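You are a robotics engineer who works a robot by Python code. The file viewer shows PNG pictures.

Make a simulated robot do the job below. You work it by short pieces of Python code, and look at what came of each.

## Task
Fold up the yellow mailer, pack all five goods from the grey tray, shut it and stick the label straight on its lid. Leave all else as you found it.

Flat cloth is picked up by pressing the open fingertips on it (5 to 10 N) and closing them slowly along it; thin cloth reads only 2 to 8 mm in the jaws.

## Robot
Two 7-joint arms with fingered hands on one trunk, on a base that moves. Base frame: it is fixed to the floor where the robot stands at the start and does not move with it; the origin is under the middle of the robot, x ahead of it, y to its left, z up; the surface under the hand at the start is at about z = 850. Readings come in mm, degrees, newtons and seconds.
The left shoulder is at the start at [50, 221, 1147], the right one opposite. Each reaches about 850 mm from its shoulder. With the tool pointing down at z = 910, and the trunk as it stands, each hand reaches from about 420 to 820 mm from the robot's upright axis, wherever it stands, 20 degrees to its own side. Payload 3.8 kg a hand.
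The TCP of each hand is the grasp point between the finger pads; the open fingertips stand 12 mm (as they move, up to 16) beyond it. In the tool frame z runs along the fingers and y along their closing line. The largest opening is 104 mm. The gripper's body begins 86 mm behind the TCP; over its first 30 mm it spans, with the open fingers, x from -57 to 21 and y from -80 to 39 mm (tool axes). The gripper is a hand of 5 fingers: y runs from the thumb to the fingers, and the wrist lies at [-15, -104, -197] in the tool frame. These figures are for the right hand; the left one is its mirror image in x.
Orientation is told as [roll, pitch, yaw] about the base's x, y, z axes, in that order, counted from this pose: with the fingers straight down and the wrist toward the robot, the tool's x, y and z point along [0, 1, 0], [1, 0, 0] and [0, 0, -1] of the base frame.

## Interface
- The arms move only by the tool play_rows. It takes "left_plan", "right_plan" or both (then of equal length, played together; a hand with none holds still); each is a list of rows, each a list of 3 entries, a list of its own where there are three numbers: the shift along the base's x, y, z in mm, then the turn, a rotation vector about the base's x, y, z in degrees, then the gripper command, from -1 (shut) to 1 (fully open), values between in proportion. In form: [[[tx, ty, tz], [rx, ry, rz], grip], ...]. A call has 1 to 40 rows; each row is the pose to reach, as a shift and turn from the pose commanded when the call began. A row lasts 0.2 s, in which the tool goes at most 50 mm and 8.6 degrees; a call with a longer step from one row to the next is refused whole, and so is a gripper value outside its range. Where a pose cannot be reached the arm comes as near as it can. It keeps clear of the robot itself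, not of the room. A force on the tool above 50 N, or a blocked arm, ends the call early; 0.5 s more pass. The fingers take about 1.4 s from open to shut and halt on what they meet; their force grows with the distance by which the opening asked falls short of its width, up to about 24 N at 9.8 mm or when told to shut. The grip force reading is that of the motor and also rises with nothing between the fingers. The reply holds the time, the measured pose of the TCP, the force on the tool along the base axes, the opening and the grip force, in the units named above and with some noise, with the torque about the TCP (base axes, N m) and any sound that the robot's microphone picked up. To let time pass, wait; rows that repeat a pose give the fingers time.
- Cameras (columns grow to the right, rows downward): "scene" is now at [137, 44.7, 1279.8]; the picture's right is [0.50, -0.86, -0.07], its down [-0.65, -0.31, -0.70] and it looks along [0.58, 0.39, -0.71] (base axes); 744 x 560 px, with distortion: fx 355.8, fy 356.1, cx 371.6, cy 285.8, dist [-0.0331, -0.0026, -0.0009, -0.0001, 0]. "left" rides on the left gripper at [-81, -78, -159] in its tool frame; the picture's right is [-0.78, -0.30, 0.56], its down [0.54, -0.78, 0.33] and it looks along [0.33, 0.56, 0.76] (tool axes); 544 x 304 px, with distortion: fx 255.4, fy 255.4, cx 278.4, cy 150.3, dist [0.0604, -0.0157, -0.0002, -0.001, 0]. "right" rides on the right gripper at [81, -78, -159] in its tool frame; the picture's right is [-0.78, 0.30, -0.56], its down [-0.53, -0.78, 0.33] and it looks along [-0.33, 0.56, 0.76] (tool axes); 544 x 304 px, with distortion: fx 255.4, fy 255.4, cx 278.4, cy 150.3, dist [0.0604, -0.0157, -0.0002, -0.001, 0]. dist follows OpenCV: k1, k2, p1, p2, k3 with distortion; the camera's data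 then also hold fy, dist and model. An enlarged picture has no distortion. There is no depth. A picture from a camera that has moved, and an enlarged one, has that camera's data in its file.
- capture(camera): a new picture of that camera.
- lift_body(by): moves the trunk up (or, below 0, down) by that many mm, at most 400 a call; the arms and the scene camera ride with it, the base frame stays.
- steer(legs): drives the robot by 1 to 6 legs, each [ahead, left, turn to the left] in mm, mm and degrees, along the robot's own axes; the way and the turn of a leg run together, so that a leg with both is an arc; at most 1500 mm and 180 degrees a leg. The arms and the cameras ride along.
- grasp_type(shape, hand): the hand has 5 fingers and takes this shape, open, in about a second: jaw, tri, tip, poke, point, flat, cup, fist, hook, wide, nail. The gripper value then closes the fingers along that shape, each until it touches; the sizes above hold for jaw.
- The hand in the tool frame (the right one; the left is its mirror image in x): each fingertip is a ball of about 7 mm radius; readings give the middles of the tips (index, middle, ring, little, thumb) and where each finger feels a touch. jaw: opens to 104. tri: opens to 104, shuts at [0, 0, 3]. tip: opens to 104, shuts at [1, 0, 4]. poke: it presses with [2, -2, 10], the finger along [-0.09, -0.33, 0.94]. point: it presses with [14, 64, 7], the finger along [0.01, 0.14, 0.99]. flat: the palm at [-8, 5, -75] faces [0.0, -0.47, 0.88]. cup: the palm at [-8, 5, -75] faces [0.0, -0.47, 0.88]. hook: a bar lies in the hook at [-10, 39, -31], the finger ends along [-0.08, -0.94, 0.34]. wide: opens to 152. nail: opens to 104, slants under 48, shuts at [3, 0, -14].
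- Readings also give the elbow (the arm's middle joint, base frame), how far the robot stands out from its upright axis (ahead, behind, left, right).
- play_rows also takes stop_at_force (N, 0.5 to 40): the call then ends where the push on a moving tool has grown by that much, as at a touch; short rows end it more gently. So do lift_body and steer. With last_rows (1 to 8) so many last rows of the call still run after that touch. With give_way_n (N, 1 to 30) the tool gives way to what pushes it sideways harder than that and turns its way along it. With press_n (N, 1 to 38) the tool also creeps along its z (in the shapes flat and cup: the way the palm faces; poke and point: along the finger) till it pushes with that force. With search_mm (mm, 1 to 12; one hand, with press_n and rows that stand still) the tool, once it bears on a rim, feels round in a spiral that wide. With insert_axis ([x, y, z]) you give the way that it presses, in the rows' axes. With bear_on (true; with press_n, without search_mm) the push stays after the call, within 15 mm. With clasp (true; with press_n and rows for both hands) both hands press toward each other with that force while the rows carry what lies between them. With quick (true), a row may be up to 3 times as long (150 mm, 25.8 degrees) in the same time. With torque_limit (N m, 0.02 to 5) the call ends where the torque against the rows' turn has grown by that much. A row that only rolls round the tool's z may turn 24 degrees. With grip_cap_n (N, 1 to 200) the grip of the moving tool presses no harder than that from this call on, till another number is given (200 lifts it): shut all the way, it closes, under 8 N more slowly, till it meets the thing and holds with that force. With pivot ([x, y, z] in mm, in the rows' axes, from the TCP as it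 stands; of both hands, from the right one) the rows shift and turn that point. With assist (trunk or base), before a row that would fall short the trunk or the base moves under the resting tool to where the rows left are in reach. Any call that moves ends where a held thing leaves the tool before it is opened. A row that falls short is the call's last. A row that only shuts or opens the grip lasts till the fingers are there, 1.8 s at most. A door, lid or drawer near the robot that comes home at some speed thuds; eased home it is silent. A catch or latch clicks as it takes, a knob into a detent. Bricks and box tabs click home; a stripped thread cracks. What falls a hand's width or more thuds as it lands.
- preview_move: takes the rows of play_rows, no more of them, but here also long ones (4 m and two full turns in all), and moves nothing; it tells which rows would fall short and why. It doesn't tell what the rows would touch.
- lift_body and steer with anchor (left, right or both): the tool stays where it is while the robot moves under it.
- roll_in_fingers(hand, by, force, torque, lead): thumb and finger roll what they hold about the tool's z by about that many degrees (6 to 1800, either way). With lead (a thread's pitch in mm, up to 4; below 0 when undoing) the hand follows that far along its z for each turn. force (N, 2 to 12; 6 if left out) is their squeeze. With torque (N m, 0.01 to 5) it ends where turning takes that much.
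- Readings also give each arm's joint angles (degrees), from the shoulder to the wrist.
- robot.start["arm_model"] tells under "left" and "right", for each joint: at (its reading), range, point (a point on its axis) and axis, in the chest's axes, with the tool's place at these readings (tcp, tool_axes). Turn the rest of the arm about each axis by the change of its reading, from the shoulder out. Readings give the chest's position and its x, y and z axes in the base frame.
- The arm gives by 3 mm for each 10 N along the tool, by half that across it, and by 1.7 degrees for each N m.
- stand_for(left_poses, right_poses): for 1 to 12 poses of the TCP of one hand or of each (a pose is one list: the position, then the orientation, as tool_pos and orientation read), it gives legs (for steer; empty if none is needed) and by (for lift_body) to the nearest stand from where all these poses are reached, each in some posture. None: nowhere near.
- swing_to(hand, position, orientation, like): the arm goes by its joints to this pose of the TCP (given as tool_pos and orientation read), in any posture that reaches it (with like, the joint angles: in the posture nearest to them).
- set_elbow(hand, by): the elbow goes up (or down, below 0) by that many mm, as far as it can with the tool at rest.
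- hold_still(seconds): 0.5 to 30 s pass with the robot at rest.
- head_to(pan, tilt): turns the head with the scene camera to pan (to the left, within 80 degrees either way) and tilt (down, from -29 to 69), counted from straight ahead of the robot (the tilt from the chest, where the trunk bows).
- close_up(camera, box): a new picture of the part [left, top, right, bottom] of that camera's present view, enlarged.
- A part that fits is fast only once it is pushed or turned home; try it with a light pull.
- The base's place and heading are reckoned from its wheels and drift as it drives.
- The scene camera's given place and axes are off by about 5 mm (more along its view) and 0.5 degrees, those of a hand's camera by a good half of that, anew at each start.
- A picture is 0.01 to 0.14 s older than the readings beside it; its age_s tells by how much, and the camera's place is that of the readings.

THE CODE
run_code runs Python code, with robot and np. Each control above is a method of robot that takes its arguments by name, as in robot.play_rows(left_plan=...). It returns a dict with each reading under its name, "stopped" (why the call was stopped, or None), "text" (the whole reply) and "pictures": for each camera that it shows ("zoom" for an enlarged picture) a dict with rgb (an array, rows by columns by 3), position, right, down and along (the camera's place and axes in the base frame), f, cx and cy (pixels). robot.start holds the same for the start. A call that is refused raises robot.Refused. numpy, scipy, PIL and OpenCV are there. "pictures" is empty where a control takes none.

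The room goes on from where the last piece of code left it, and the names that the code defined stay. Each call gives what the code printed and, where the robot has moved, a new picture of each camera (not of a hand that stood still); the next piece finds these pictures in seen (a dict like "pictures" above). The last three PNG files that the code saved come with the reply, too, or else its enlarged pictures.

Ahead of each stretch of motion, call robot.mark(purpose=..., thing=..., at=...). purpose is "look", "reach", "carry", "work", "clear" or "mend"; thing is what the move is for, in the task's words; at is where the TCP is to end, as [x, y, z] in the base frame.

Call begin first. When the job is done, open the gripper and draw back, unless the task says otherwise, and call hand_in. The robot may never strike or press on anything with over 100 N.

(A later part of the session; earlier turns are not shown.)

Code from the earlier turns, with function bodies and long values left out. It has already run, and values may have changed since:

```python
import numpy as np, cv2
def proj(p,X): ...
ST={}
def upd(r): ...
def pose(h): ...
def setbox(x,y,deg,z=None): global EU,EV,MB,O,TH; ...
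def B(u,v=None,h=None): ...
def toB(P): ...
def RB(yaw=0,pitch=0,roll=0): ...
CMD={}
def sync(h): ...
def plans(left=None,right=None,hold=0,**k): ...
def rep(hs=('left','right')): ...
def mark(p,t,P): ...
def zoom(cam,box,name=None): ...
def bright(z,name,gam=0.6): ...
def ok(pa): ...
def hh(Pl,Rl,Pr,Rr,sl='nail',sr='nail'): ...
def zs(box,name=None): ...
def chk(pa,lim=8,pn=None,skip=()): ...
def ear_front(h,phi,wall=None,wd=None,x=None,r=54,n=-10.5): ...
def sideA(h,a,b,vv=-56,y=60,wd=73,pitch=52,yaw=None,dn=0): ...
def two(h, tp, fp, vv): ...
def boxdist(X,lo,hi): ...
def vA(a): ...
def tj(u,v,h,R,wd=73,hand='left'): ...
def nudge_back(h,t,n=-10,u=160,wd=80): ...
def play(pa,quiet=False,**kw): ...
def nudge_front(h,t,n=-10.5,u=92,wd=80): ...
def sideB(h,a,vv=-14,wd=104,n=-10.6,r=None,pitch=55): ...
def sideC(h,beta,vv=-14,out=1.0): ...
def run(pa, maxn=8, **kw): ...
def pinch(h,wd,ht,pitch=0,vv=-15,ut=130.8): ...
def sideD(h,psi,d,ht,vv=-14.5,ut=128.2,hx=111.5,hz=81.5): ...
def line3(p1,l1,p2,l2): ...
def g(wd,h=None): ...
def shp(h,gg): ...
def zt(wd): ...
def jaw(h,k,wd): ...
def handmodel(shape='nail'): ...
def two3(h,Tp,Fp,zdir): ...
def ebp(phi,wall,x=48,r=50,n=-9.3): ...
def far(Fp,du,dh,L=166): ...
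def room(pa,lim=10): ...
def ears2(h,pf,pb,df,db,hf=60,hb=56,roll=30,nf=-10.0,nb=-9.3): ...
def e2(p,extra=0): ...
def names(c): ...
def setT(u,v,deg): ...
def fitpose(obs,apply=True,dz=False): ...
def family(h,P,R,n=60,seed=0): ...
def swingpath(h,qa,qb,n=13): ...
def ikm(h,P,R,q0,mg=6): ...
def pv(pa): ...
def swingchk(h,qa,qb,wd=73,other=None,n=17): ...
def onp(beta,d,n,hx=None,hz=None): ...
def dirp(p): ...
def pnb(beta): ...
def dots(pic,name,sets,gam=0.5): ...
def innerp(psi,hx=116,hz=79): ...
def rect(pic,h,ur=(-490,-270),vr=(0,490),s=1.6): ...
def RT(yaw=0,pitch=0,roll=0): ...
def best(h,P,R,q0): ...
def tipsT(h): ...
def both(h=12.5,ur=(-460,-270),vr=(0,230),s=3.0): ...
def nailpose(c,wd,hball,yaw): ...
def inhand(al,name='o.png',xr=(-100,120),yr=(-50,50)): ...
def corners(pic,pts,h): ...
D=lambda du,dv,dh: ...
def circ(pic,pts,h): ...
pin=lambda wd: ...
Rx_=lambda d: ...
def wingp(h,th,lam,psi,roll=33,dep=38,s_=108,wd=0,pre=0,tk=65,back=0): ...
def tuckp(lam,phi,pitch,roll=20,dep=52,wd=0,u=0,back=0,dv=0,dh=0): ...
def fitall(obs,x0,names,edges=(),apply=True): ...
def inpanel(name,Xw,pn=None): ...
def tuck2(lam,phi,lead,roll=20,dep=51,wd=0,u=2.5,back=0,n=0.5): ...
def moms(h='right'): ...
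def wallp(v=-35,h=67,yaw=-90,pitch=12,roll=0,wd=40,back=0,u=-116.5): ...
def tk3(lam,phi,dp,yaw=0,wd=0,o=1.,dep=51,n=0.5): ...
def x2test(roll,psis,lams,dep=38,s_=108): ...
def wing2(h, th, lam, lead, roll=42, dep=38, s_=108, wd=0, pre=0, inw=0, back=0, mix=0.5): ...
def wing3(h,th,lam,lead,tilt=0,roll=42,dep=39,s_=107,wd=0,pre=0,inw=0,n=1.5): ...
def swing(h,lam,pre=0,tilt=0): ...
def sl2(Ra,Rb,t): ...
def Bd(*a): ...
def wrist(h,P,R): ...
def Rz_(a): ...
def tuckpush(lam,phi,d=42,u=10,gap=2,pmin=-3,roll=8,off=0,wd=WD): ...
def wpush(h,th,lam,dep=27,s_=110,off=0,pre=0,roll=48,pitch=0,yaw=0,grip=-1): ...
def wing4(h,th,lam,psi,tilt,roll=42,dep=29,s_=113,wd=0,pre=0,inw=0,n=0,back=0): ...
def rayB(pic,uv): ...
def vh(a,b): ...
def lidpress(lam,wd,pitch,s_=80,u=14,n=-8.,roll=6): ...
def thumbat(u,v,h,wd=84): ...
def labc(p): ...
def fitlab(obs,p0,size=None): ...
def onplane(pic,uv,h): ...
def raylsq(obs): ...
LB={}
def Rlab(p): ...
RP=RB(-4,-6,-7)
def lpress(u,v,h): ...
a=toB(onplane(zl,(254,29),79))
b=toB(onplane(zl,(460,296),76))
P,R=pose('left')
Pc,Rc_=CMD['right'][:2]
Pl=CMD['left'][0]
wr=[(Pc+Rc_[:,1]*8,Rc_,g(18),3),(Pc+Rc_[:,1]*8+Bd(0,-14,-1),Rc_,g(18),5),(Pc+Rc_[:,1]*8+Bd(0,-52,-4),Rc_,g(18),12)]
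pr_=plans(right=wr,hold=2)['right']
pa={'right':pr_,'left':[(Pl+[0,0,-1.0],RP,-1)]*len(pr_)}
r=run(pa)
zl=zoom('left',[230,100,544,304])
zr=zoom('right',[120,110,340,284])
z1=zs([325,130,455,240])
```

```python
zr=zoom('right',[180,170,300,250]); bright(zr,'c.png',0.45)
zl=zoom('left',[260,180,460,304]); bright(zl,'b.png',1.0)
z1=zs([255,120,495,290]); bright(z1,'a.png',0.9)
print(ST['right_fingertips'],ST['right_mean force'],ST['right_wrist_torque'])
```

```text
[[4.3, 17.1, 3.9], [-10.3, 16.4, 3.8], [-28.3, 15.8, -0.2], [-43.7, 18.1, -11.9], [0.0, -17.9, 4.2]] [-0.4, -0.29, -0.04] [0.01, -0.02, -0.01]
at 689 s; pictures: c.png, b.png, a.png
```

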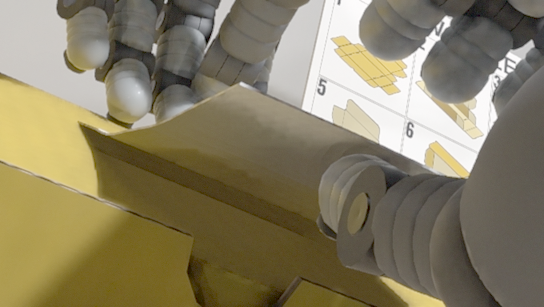

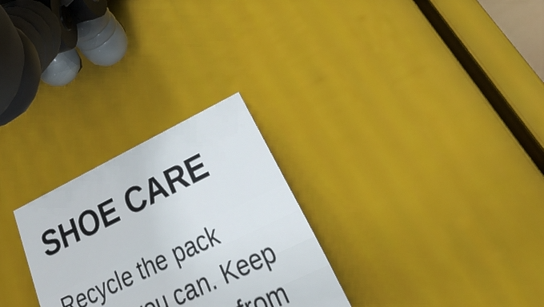

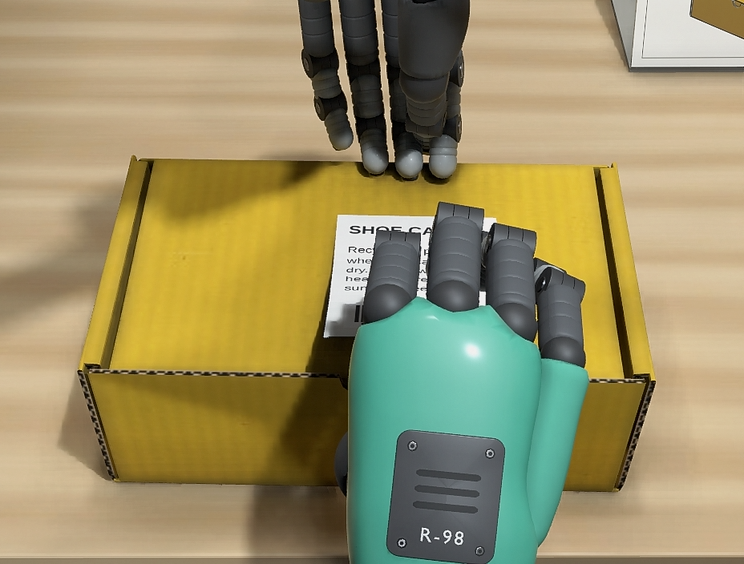

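```python
obs=[(z1,(133,156),(-122,75,81)),(z1,(613,165),(122,75,81)),(z1,(78,373),(-122,-75,81)),(z1,(656,383),(122,-75,81)),(z1,(111,481),(-122,-76,0)),(z1,(620,492),(122,-76,0))]
x=fitall(obs,[],[]); rep()
print(toB(onplane(z1,(337,215),79)).round(1),toB(onplane(z1,(496,218),79)).round(1),toB(onplane(zl,(14,211),79)).round(1),toB(onplane(zl,(239,92),79)).round(1))
Pc,Rc_=CMD['right'][:2]; P1=Pc-Rc_[:,1]*8; print(toB(P1).round(1))
pa=plans(right=[(P1,Rc_,-1,3)],hold=2); assert ok(pa)
mark('mend','label',P1)
r=run(pa,grip_cap_n=8); print(r['stopped'])
b1=toB(P1); Rup=MB@Rx_(12)@MB.T@Rc_
pa=plans(right=[(B(b1[0],b1[1]+5,120),MB@Rx_(5)@MB.T@Rc_,-1,4),(B(b1[0],b1[1]+10,140),Rup,-1,5)],w=3,hold=2); assert ok(pa)
r=play(pa,stop_at_force=6); print(r['stopped'],r.get('heard'))
zl=zoom('left',[230,100,544,304]); bright(zl,'b.png',0.9); zr=zoom('right',[120,130,340,304]); bright(zr,'c.png',0.6)
```

```text
pose [  6.4 114.6  -1.1] {} res [-1.4, -0.7, 1.8, -1.3, -0.3, -1.5, -0.0, -1.0, 0.6, 4.4, -0.4, 4.1]
left uvh [27.7 66.1 87.7] ypr [-2.2 -6.1 -7.2] F [0.3 0.  3.7] w 0.0 gf 23.8 q [89, 17, -78, 78, 57, -75, 60]
right uvh [ 17.4 -65.4 112.6] ypr [-13.7  68.8  12.7] F [-1.1  0.2  0. ] w 16.1 gf 0.1 q [20, 24, -62, 121, -80, -70, 85]
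[-16.2  32.8  79. ] [60.1 32.6 79. ] [-15.5  34.8  79. ] [61.2 35.1 79. ]
[ 18.4 -68.8 103. ]
  > left_mean force: [-0.69, 0.1, 3.68]
  > left_touch: [-, -, [31.1, -1.2, 5.8], -, -]
  > right_mean force: [-0.08, -0.3, -0.01]
  > right_touch: [[5.8, 2.6, 0.7], [-10.9, 4.6, 1.1], -, -, [0.9, 1.8, 2.6]]
  > right joints allow a turn about the tool's z of: [80.0, -310.0]
right uvh [ 17.3 -69.6 105.5] ypr [-13.8  68.8  12.7] F [ 0.1  0.4 -0.7] w 9.9 gf 8.1 q [20, 24, -63, 121, -81, -71, 86]
None
  > left_mean force: [0.02, -0.27, 2.89]
  > left_touch: [-, -, [31.1, -0.7, 6.1], -, -]
  > right_mean force: [0.47, -0.34, 0.1]
  > right_touch: [[5.3, 3.5, 2.4], [-11.1, 4.5, 1.9], -, -, [0.7, 2.6, 2.3]]
  > right joints allow a turn about the tool's z of: [90.0, -290.0]
right uvh [ 18.1 -59.8 140.2] ypr [-28.9  79.9  28.4] F [ 0.4 -1.3 -0.4] w 7.7 gf 7.9 q [24, 25, -64, 117, -90, -71, 93]
None None
at 694 s; pictures: scene, right, b.png, c.png
```

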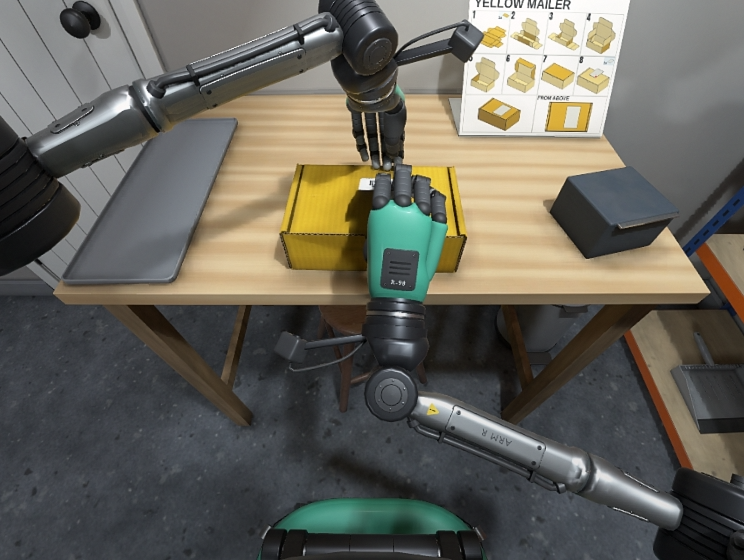

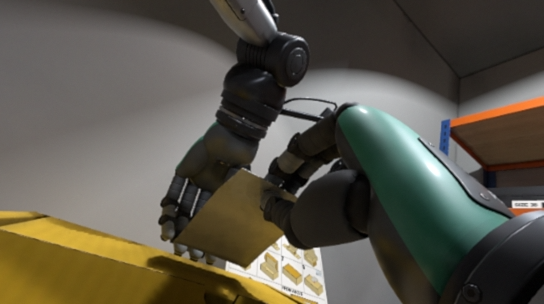

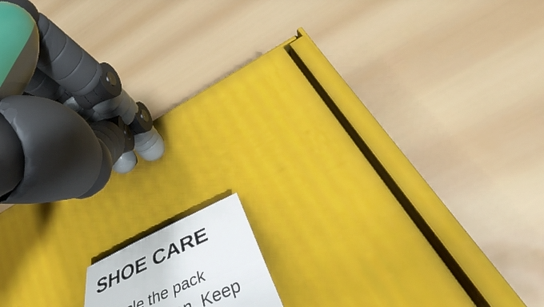

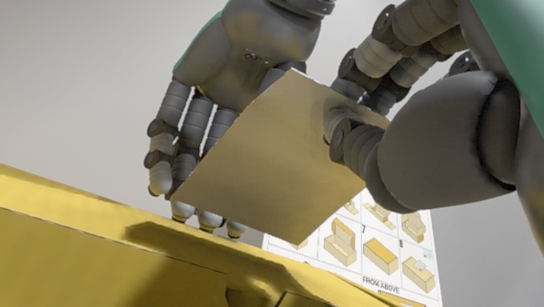

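```python
z1=zs([325,130,455,240])
pts={'TL':[(zl,(87,267)),(zr,(168,198))],'TR':[(zl,(237,193)),(zr,(298,244))]}
for k,o in pts.items():
    X=raylsq(o); LB[k]=toB(X); print(k,LB[k].round(1),[ (np.ravel(proj(p_,X))[:2]-uv).round(1).tolist() for p_,uv in o])
e=LB['TR']-LB['TL']; print('far edge',np.linalg.norm(e).round(1),'yaw',np.degrees(np.arctan2(e[1],e[0])).round(1),'roll',np.degrees(np.arctan2(e[2],e[0])).round(1))
a=toB(onplane(zl,(156,120),80)); b=toB(onplane(zl,(283,46),80)); print('hinge',a.round(1),b.round(1))
a=toB(onplane(zl,(286,48),79)); b=toB(onplane(zl,(466,300),76)); print('seam',a.round(1),b.round(1))
bright(z1,'a.png',1.0); print(ST['right_fingertips'],toB(CMD['right'][0]).round(1))
```

```text
TL [-18.4  28.3  88.4] [[-1.1, 0.2], [0.6, 0.8]]
TR [59.3 27.7 88.3] [[-3.6, -0.1], [2.3, 1.4]]
far edge 77.7 yaw -0.4 roll -0.1
hinge [40.6 77.2 80. ] [111.8  76.9  80. ]
seam [112.5  75.6  79. ] [111.2 -36.   76. ]
[[5.8, 7.7, 3.0], [-10.6, 9.9, 3.5], [-27.7, 6.7, 0.8], [-41.8, 7.8, -11.8], [0.7, -3.9, 0.6]] [ 18.4 -58.8 140. ]
at 694 s; pictures: a.png
```

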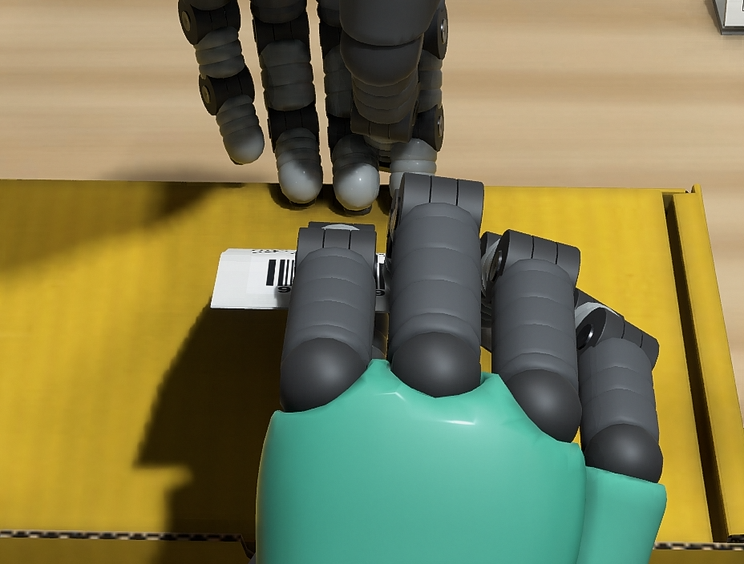

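```python
Pc,Rc_=CMD['right'][:2]
RP=RB(-4,-15,-7); MID=np.array(ST['left_fingertips'][1],float)
Rfin=MB@Rx_(-11)@MB.T@Rc_
wr=[(B(18.2,-45,142),Rc_,-1,7),(B(18.2,-28.5,136),Rc_,-1,7),(B(18.2,-28.5,130.5),Rc_,-1,3),(B(18.2,-35.5,117),MB@Rx_(-6)@MB.T@Rc_,-1,4),(B(18.2,-41,106),Rfin,-1,4)]
pr_=plans(right=wr,w=3)['right']; pr_=[(Pc,Rc_,-1)]*2+pr_
pl1=plans(left=[lpress(17,72,116)+(12,)],w=4)['left']
sv=CMD['left']; CMD['left']=pl1[-1][:2]; pl2=plans(left=[lpress(19,32,104)+(8,)],w=4)['left']; CMD['left']=sv
N=len(pr_)+2; pl_=pl1+[pl1[-1]]*(N-len(pl1)-len(pl2)-1)+pl2; pl_+=[pl_[-1]]*(N-len(pl_)); pr_+=[pr_[-1]]*(N-len(pr_))
pa={'left':pl_,'right':pr_}; chk({k:v[3:] for k,v in pa.items()},lim=8); print(ok(pa),N)
print(hh(*lpress(19,32,85)[:2],*wr[-1][:2],shp('left',-1),shp('right',g(18))))
print([toB(lpress(19,32,85)[0]+RP@np.array(t)).round(1) for t in ST['left_fingertips']])
```

```text
16 rows; near: {('r', 'thb', 'f'): (7.0, 13)} hands (45, 'thb', 'itip', 14)
True 19
(27, 'thb', 'itip')
[array([36.3, 29.1, 86.8]), array([19., 32., 85.]), array([ 3.6, 35.1, 84.1]), array([-12.9,  42.3,  92.6]), array([30.3, 47.9, 88.5])]
at 694 s; pictures: scene
```

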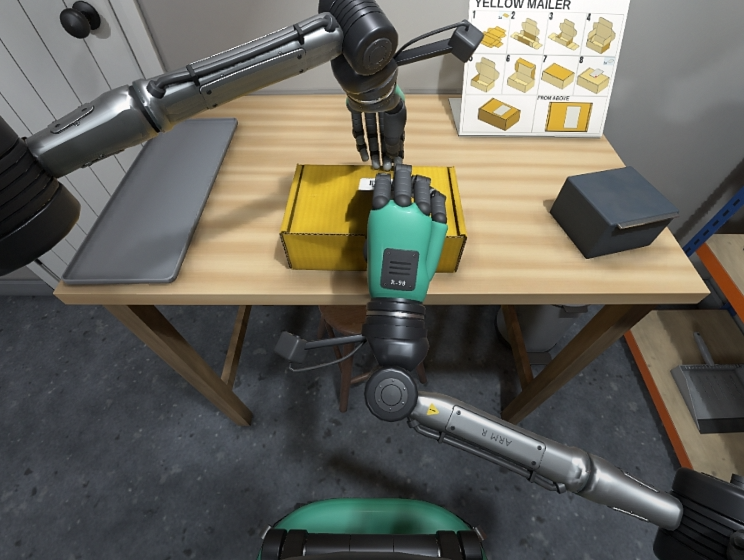

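```python
RP=RB(-4,-15,-3)
pl1=plans(left=[lpress(17,72,116)+(12,)],w=4)['left']
sv=CMD['left']; CMD['left']=pl1[-1][:2]; pl2=plans(left=[lpress(20,32,104)+(8,)],w=4)['left']; CMD['left']=sv
pl_=pl1+[pl1[-1]]*(N-len(pl1)-len(pl2)-1)+pl2; pl_+=[pl_[-1]]*(N-len(pl_))
pa={'left':pl_,'right':pr_}; assert ok(pa)
mark('carry','label',wr[-1][0])
r=run(pa); print(r['stopped'],r.get('heard'))
zl=zoom('left',[230,100,544,304]); bright(zl,'b.png',0.9); zr=zoom('right',[150,140,310,270]); bright(zr,'c.png',0.55); z1=zs([335,145,445,235]); bright(z1,'a.png',1.0)
```

```text
> right_touch: [[4.8, 3.4, 1.5], [-10.8, 4.2, 1.8], -, -, [0.6, 1.6, 1.5]]
  > left joints allow a turn about the tool's z of: [90.0, -70.0]
  > right joints allow a turn about the tool's z of: [80.0, -330.0]
left uvh [ 30.3  33.7 103.7] ypr [ -3.7 -15.1  -3.1] F [-0.7 -1.  -0.1] w 0.0 gf 24.1 q [92, 14, -77, 76, 65, -85, 56]
right uvh [ 17.1 -43.7 107.9] ypr [-14.1  69.6  13.2] F [-0.1 -0.2 -0.5] w 6.4 gf 7.7 q [23, 23, -62, 117, -79, -69, 87]
None None
at 698 s; pictures: scene, right, left, b.png, c.png, a.png
```

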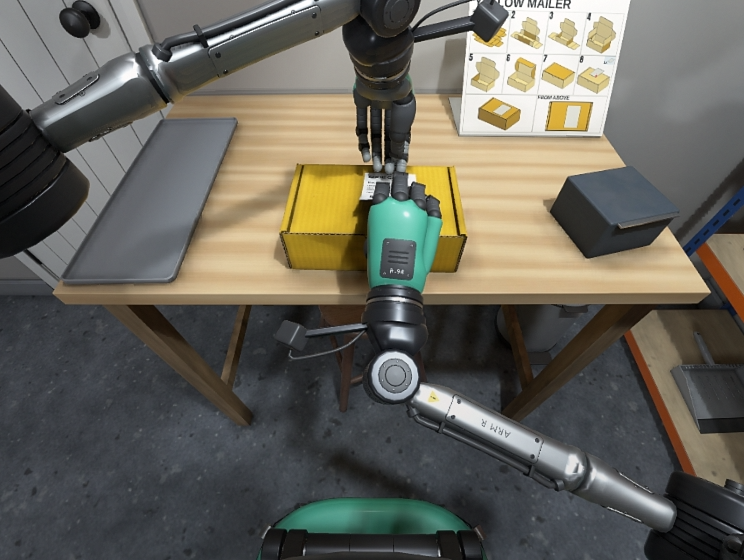

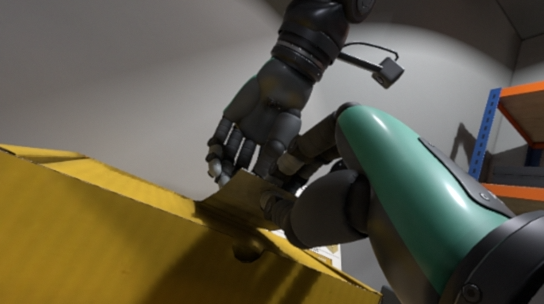

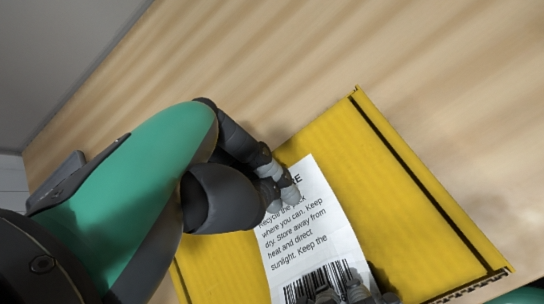

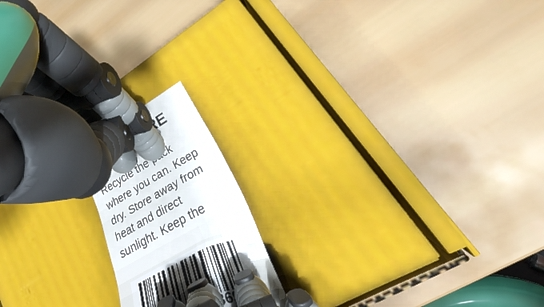

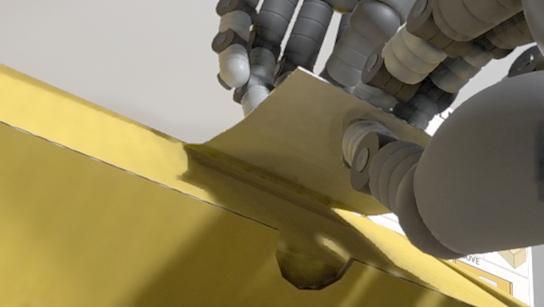

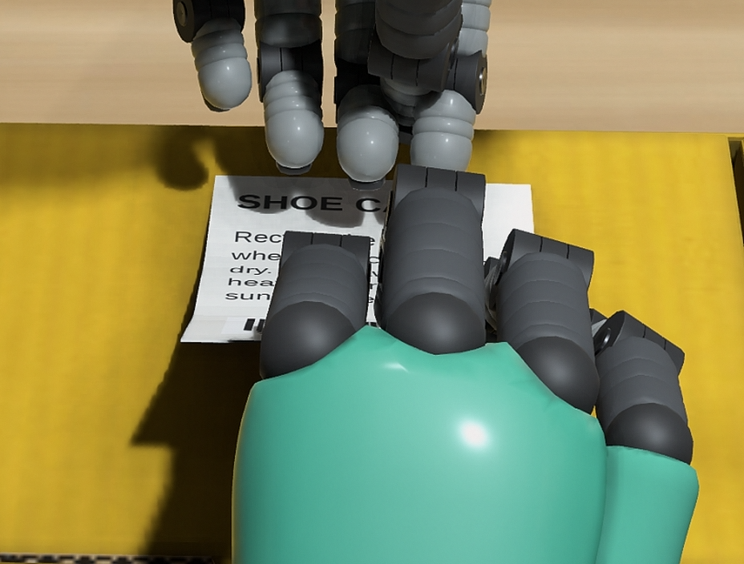

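```python
a=toB(onplane(z1,(215,176),79)); b=toB(onplane(z1,(531,184.5),79)); print('far edge',a.round(1),b.round(1),np.degrees(np.arctan2(b[1]-a[1],b[0]-a[0])).round(1))
a=toB(onplane(z1,(2,123),80)); b=toB(onplane(z1,(720,133),80)); print('hinge',a.round(1),b.round(1),np.degrees(np.arctan2(b[1]-a[1],b[0]-a[0])).round(1))
print('BL',toB(raylsq([(z1,(181,342)),(zr,(299,67))])).round(1))
for nm,uv in (('TR',(181,81)),('far edge',(146,104)),('right edge',(216,141)),('left edge',(94,200))): print(nm,toB(onplane(zl,uv,79)).round(1))
```

```text
far edge [-15.3  55.1  79. ] [61.2 53.8 79. ] -1.0
hinge [-68.7  73.4  80. ] [108.5  74.   80. ] 0.2
BL [-17.8 -48.1 115.5]
TR [61.4 56.  79. ]
far edge [37.3 56.8 79. ]
right edge [59.9 18.8 79. ]
left edge [-19.2  27.4  79. ]
at 698 s; pictures: none, as the robot has not moved
```

```python
Pc,Rc_=CMD['right'][:2]
pr_=plans(right=[(Pc+Bd(1.8,1.0,0),Rz_(1.3)@Rc_,-1,1)])['right']
pl_=plans(left=[lpress(20,31,88)+(3,)])['left']; N=max(len(pl_),len(pr_)); pr_+=[pr_[-1]]*(N-len(pr_))
pa={'left':pl_,'right':pr_}; assert ok(pa); print(N)
mark('work','label',lpress(20,31,84)[0])
r=run(pa)
z1=zs([335,145,445,235]); bright(z1,'a.png',1.0)
Pl=CMD['left'][0]
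r=play({'left':[(Pl,RP,-1)]*10},press_n=14,bear_on=True); print(r['stopped'],r.get('heard'))
P,R=pose('left'); print([toB(P+R@np.array(t)).round(1) for t in ST['left_fingertips']],(MB.T@ST['left_wrist_force']).round(1))
zl=zoom('left',[230,100,544,304]); bright(zl,'b.png',0.9); z2=zs([335,145,445,235]); bright(z2,'c.png',1.0)
```

```text
7
  > right_touch: [[4.7, 1.6, 2.0], [-10.8, 4.5, 3.1], -, -, [2.0, 2.1, 2.2]]
  > left joints allow a turn about the tool's z of: [90.0, -70.0]
  > right joints allow a turn about the tool's z of: [80.0, -330.0]
left uvh [30.7 33.7 90.4] ypr [ -3.8 -15.2  -3.1] F [0.8 0.2 0.1] w 0.0 gf 23.7 q [91, 14, -78, 76, 64, -83, 56]
right uvh [ 18.3 -41.6 108.2] ypr [-13.   69.6  13.2] F [-0.6  0.2  0.4] w 5.2 gf 7.3 q [23, 24, -61, 118, -78, -68, 88]
  > left_mean force: [1.92, 1.11, 11.47]
  > left_still pressing with: 14
  > left_touch: [[-3.1, 2.2, -0.6], -, [25.0, 0.9, 6.4], -, -]
  > right_mean force: [0.75, -0.11, -0.24]
  > right_touch: [[4.9, 2.2, 2.1], [-11.0, 3.1, 2.9], -, -, [0.9, 1.6, 2.1]]
  > left joints allow a turn about the tool's z of: [90.0, -70.0]
left uvh [30.3 31.6 85.4] ypr [ -3.8 -14.6  -3.1] F [-0.5  2.7 14.4] w 0.0 gf 23.9 q [90, 15, -78, 77, 63, -83, 57]
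None None
[array([36.2, 28.2, 84.9]), array([18.9, 30.6, 83.8]), array([ 4. , 35.3, 84.3]), array([-12.4,  41.3,  93.5]), array([30.6, 46.3, 86.7])] [-0.5  2.7 14.4]
at 702 s; pictures: scene, left, a.png, b.png, c.png
```

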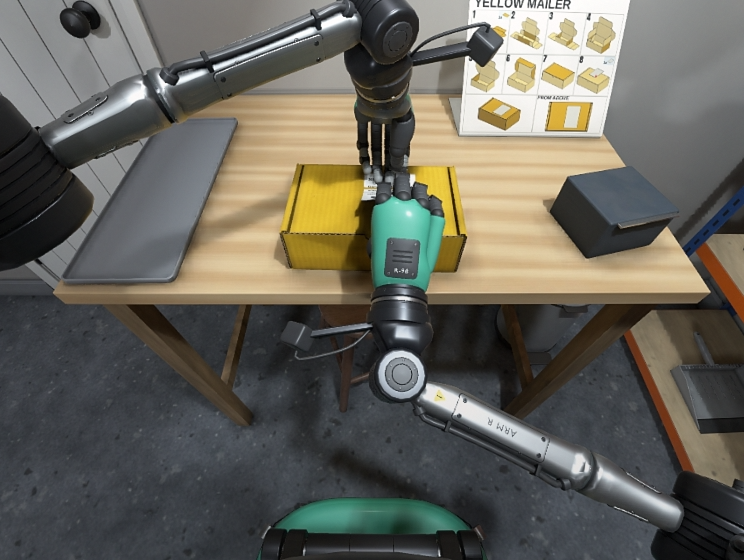

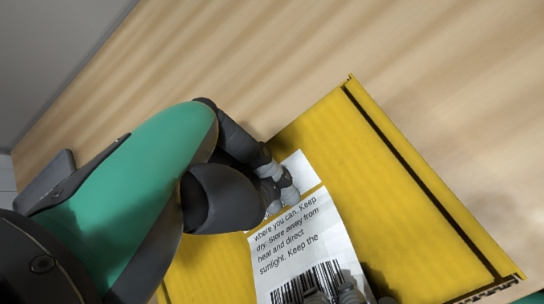

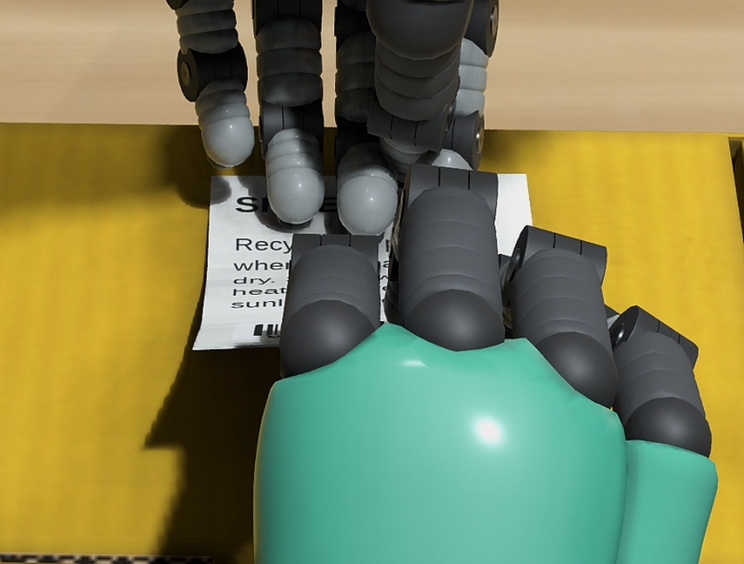

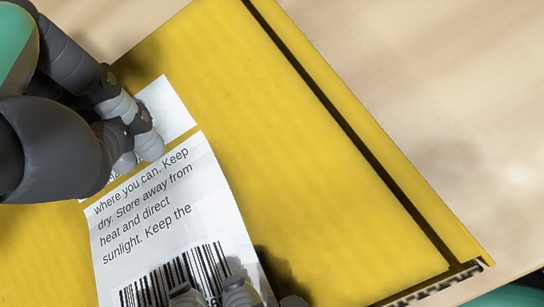

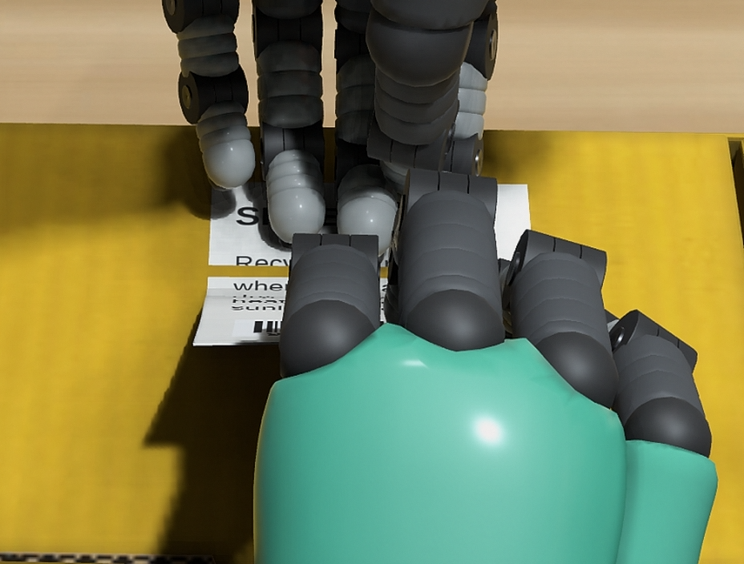

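```python
Pc,Rc_=CMD['right'][:2]; P1=Pc+Rc_[:,1]*5
mark('clear','label',P1+Bd(0,-45,-4))
pa=plans(right=[(P1,Rc_,g(20),3)],hold=2); r=run(pa)
pa=plans(right=[(P1+Bd(0,-26,-3),Rc_,g(20),3)],hold=1); assert ok(pa)
r=play(pa,stop_at_force=7); print(r['stopped'],r.get('heard'),[k for k in r if 'touch' in k or 'pressing' in k])
for h in ('left','right'): print(h,(MB.T@ST[h+'_wrist_force']).round(1))
zl=zoom('left',[230,100,544,304]); bright(zl,'b.png',0.9); z2=zs([335,145,445,235]); bright(z2,'a.png',1.0); zr=zoom('right',[150,140,310,270]); bright(zr,'c.png',0.55)
```

```text
> left_mean force: [3.12, 0.92, 14.21]
  > left_still pressing with: 14
  > left_touch: [[-3.2, 2.0, -1.0], -, [25.9, 1.2, 6.4], -, -]
  > right_mean force: [-0.52, 0.82, 0.3]
  > right_touch: [-, -, -, -, [1.2, -16.0, 6.4]]
  > right joints allow a turn about the tool's z of: [80.0, -330.0]
right uvh [ 19.  -40.6 112.3] ypr [-13.2  69.7  13.3] F [-1.  -1.2  1.2] w 22.4 gf 0.0 q [24, 24, -61, 118, -77, -68, 87]
  > left_still pressing with: 14
  > left_touch: [-, -, [26.7, -0.6, 7.7], -, -]
  > right_touch: [-, -, -, -, [-0.3, -9.2, 4.6]]
  > right joints allow a turn about the tool's z of: [80.0, -330.0]
  > stopped in row 7 (right hand): the force on the tool changed by as much as was asked; the commanded pose now lies on the row's line, as far along as the tool got
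STOPPED stopped in row 7 (right hand): the force on the tool changed by as much as was asked; the commanded pose now lies on the row's line, as far along as the tool got
right uvh [ 19.5 -48.3 110.1] ypr [-13.1  69.7  13.1] F [-0.4  2.4 -1.1] w 19.3 gf 0.0 q [22, 25, -61, 119, -78, -68, 87]
stopped in row 7 (right hand): the force on the tool changed by as much as was asked; the commanded pose now lies on the row's line, as far along as the tool got None ['left_still pressing with', 'left_touch', 'right_touch']
left [-1.8  1.  14.5]
right [-0.4  2.4 -1.1]
at 705 s; pictures: scene, right, b.png, a.png, c.png
```

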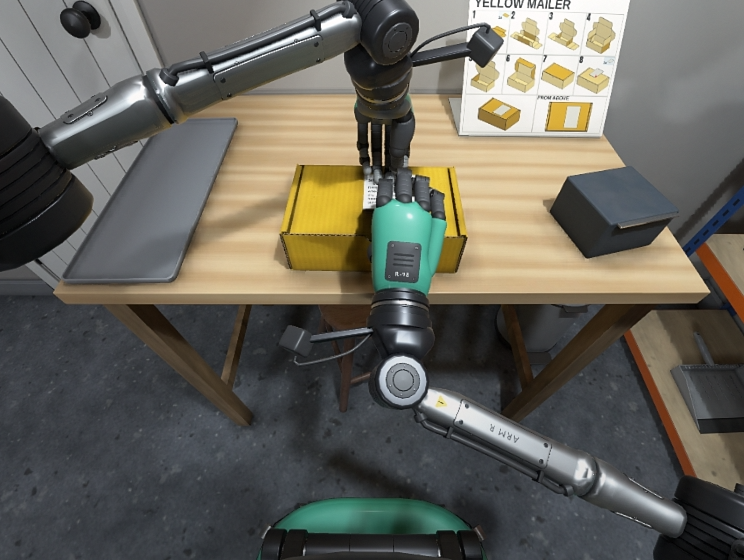

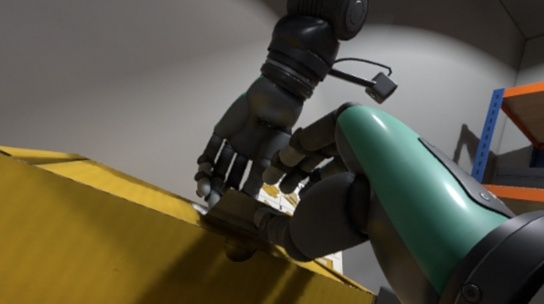

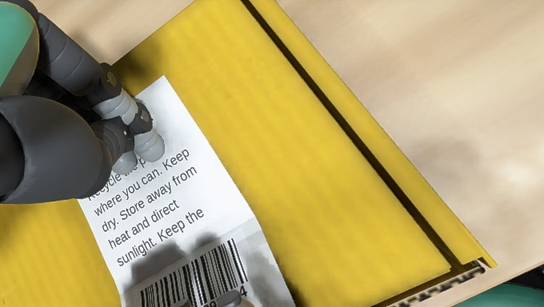

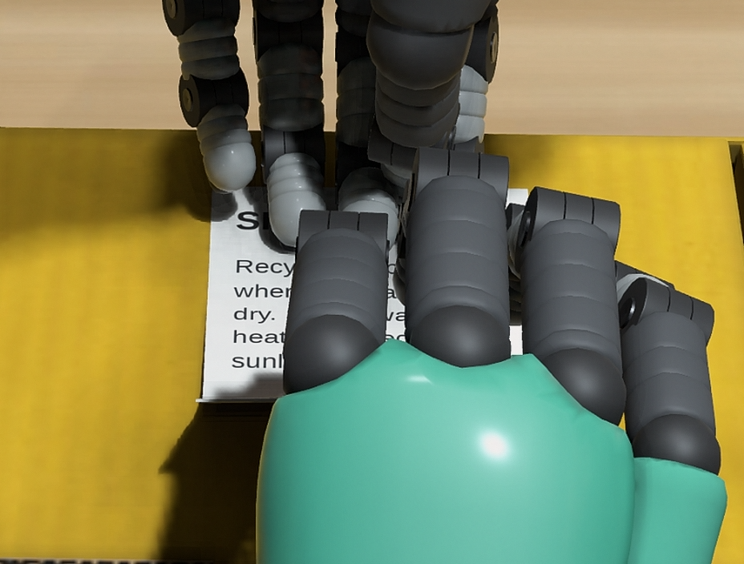

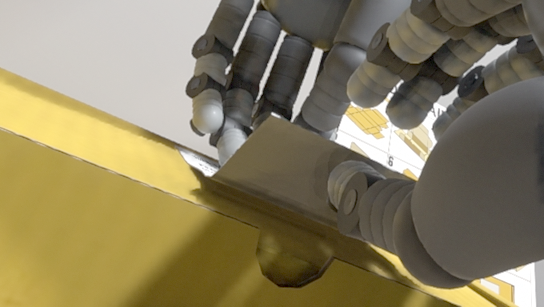

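```python
Pc,Rc_=CMD['right'][:2]; print(toB(Pc).round(1))
Pl=pose('left')[0]; print(toB(CMD['left'][0]).round(1),toB(Pl).round(1))
r=robot.play_rows(left_plan=[[[0,0,0],[0,0,0],-1]]*6,press_n=22,bear_on=True); upd(r); print(r['stopped'],ST['left_wrist_force'])
pa=plans(right=[(Pc+Bd(0,-6,-4),Rc_,g(20),2),(Pc+Bd(0,-24,-6),Rc_,g(20),2)],hold=1); assert ok(pa)
chk(pa,lim=6)
r=play(pa,stop_at_force=12); print(r['stopped'],r.get('heard'),[k for k in r if 'touch' in k or 'pressing' in k])
for h in ('left','right'): print(h,(MB.T@ST[h+'_wrist_force']).round(1))
zl=zoom('left',[230,100,544,304]); bright(zl,'b.png',0.9); z2=zs([335,145,445,235]); bright(z2,'a.png',1.0); zr=zoom('right',[150,140,310,270]); bright(zr,'c.png',0.55)
```

```text
[ 19.5 -48.3 110.1]
[30.3 31.6 85.4] [31.  29.1 84.3]
None [1.4, 2.7, 20.5]
16 rows; near: {('r', 'thb', 'f'): (5.8, 3), ('r', 'ttip', 'f'): (1.9, 13)} hands (25, 'thb', 'itip', 0)
  > left_still pressing with: 22
  > left_touch: [[-3.3, 2.3, -2.5], -, [25.7, -0.6, 7.6], -, -]
  > right joints allow a turn about the tool's z of: [80.0, -310.0]
right uvh [ 20.3 -70.8 105.2] ypr [-13.1  69.7  13.1] F [ 0.2  0.6 -0.4] w 17.6 gf 0.0 q [20, 26, -63, 121, -81, -70, 88]
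None None ['left_still pressing with', 'left_touch']
left [-1.1  2.5 20.5]
right [ 0.2  0.6 -0.4]
at 711 s; pictures: scene, right, b.png, a.png, c.png
```

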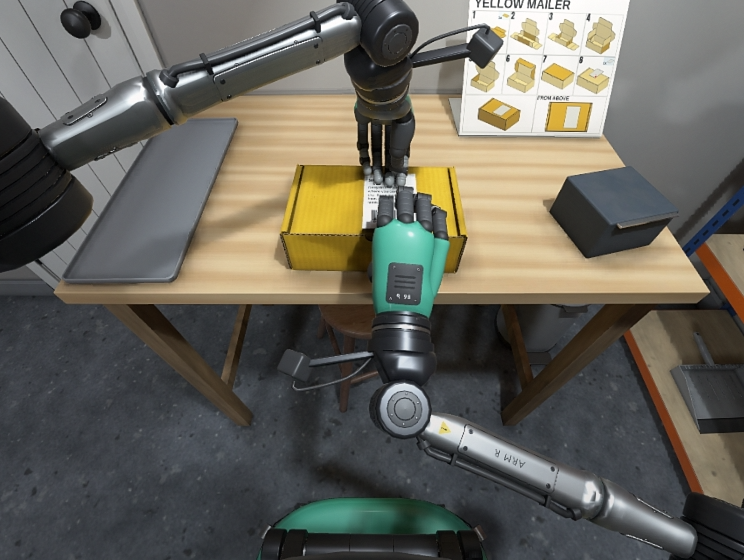

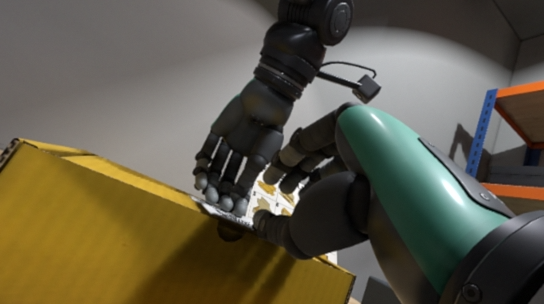

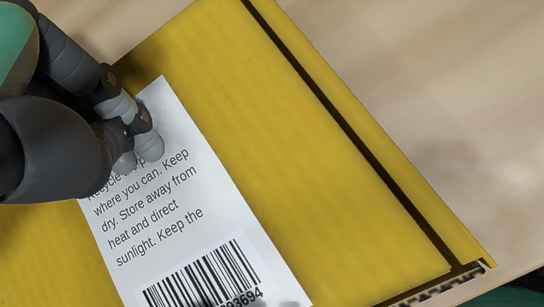

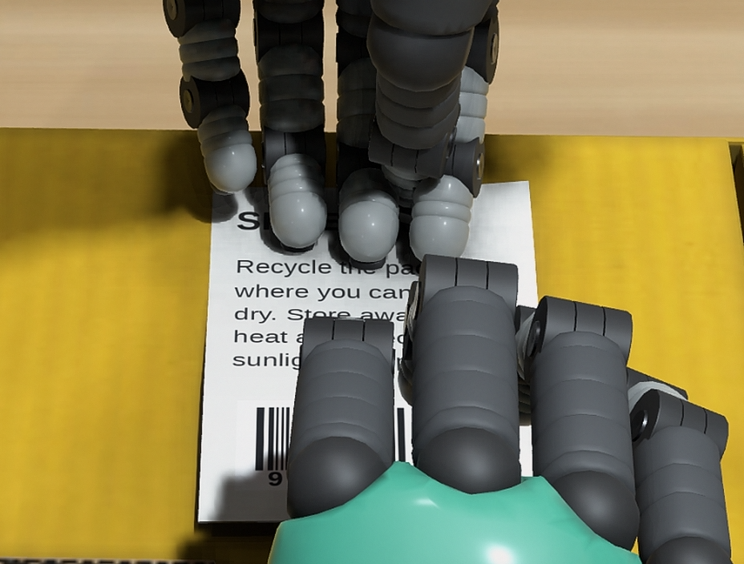

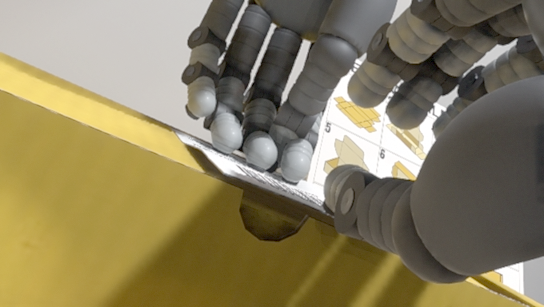

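```python
Pc,Rc_=CMD['right'][:2]
Pend=B(40,-140,102)
pa=plans(right=[(Pc+Bd(0,-20,2),Rc_,g(24),14),(Pend,Rc_,g(50),22)]); assert ok(pa)
mark('clear','label',Pend)
r=run(pa,grip_cap_n=200); sync('left')
MID=np.array(ST['left_fingertips'][1],float); RP=RB(-4,-12,0)
print([toB(lpress(21,0,85)[0]+RP@np.array(t)).round(1) for t in ST['left_fingertips']], hh(*lpress(21,-44,85)[:2],Pend,Rc_,shp('left',-1),shp('right',g(50))))
def dab(u,v,f=12):
    P,R=pose('left'); c=toB(P+R@MID)
    pa=plans(left=[lpress(c[0],c[1],93)+(6,),lpress(u,v+1.5,93)+(14,),lpress(u,v+0.5,85.5)+(5,)],w=4); assert ok(pa)
    mark('work','label',pa['left'][-1][0])
    play(pa,quiet=True)
    r=robot.play_rows(left_plan=[[[0,0,0],[0,0,0],-1]]*6,press_n=f); upd(r); sync('left')
    P,R=pose('left'); print(r['stopped'],r.get('heard'),toB(P+R@MID).round(1),(MB.T@ST['left_wrist_force']).round(1),r.get('left_touch'))
dab(22,40)
z2=zs([335,145,445,245]); bright(z2,'a.png',1.0)
dab(21,13)
z2=zs([335,145,445,245]); bright(z2,'b.png',1.0)
```

```text
> left_still pressing with: 22
  > left_touch: [[-3.8, 1.6, -2.2], -, [26.2, -0.6, 8.1], -, -]
  > right joints allow a turn about the tool's z of: [90.0, -50.0]
right uvh [  39.6 -139.3  103. ] ypr [-13.1  69.7  13.1] F [-0.1 -0.6 -0.2] w 45.3 gf 0.1 q [13, 32, -68, 130, -89, -75, 88]
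[array([38.8, -2.1, 84.3]), array([21.,  0., 85.]), array([ 6.7,  5.4, 85.6]), array([-9.1, 11.2, 96. ]), array([33.5, 16. , 87.2])] (34, 'thb', 'itip')
  > left_touch: [[-3.4, 1.1, -1.3], -, [23.3, 1.3, 8.7], -, -]
  > left joints allow a turn about the tool's z of: [90.0, -60.0]
None None [22.2 38.2 84.7] [-1.9 -3.2 13.5] [None, None, [22.6, 2.5, 8.4], None, None]
  > left_touch: [-, -, [22.4, 2.8, 7.9], -, -]
  > left joints allow a turn about the tool's z of: [100.0, -80.0]
None None [21.1 18.8 85.1] [ 0.   4.7 12.3] [None, None, [23.6, 1.8, 7.9], None, None]
at 719 s; pictures: scene, right, left, a.png, b.png
```

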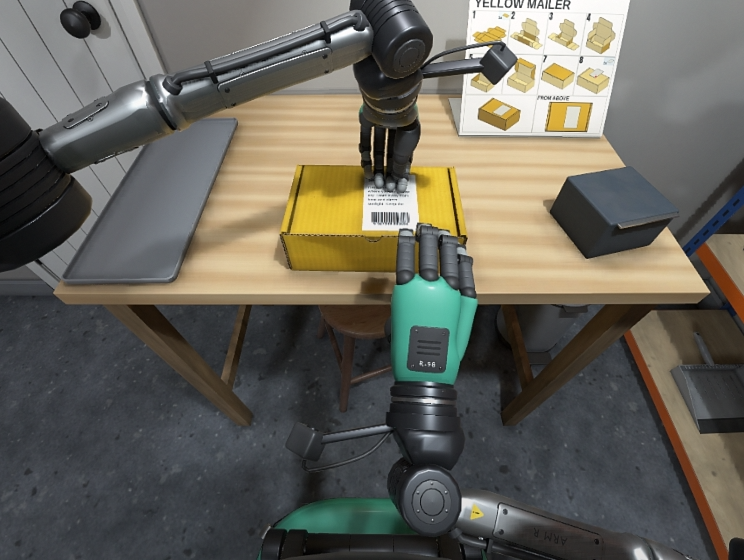

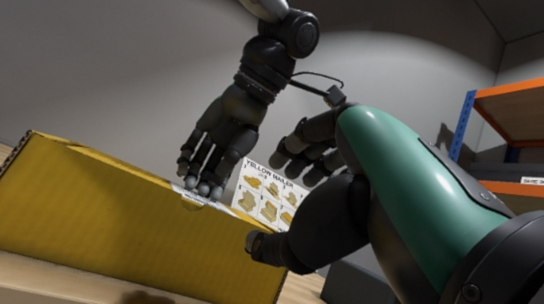

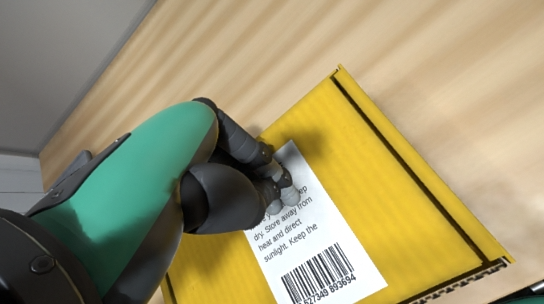

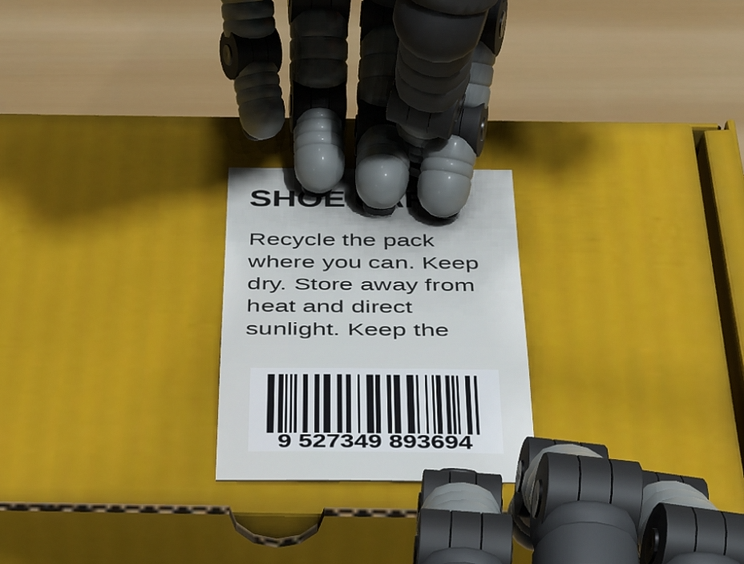

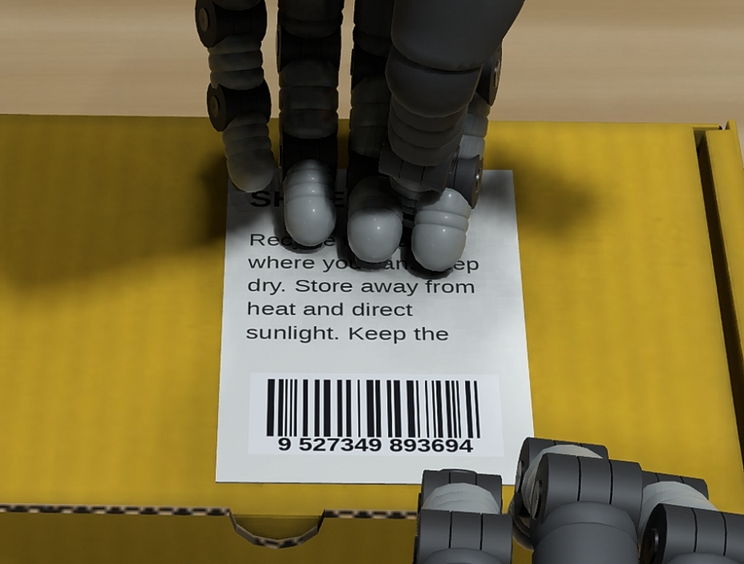

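```python
RP=RB(-4,-12,2)
def dab(u,v,f=12):
    P,R=pose('left'); c=toB(P+R@MID); hc=85+0.035*(v-20)
    pa=plans(left=[lpress(c[0],c[1]-1,97)+(7,),lpress(u,v+1,97)+(14,),lpress(u,v+0.5,91)+(6,),lpress(u,v+0.5,hc+0.5)+(4,)],w=4,hold=1); assert ok(pa)
    mark('work','label',pa['left'][-1][0])
    play(pa,quiet=True)
    r=robot.play_rows(left_plan=[[[0,0,0],[0,0,0],-1]]*7,press_n=f); upd(r); sync('left')
    P,R=pose('left'); print(r['stopped'],r.get('heard'),toB(P+R@MID).round(1),(MB.T@ST['left_wrist_force']).round(1),r.get('left_touch'))
dab(22,-12)
z2=zs([335,145,445,245]); bright(z2,'a.png',1.0)
dab(22,-44)
z2=zs([335,145,445,245]); bright(z2,'b.png',1.0)
```

```text
> left_touch: [[-3.2, 0.9, -0.6], -, -, -, -]
  > left joints allow a turn about the tool's z of: [120.0, -90.0]
None None [ 22.7 -13.5  83.9] [ 0.1  1.9 11.5] [[-3.2, 1.3, -0.3], None, None, None, None]
  > left joints allow a turn about the tool's z of: [140.0, -100.0]
None None [ 22.7 -43.3  82.4] [-1.3 -2.4 13.6] None
at 726 s; pictures: scene, left, a.png, b.png
```

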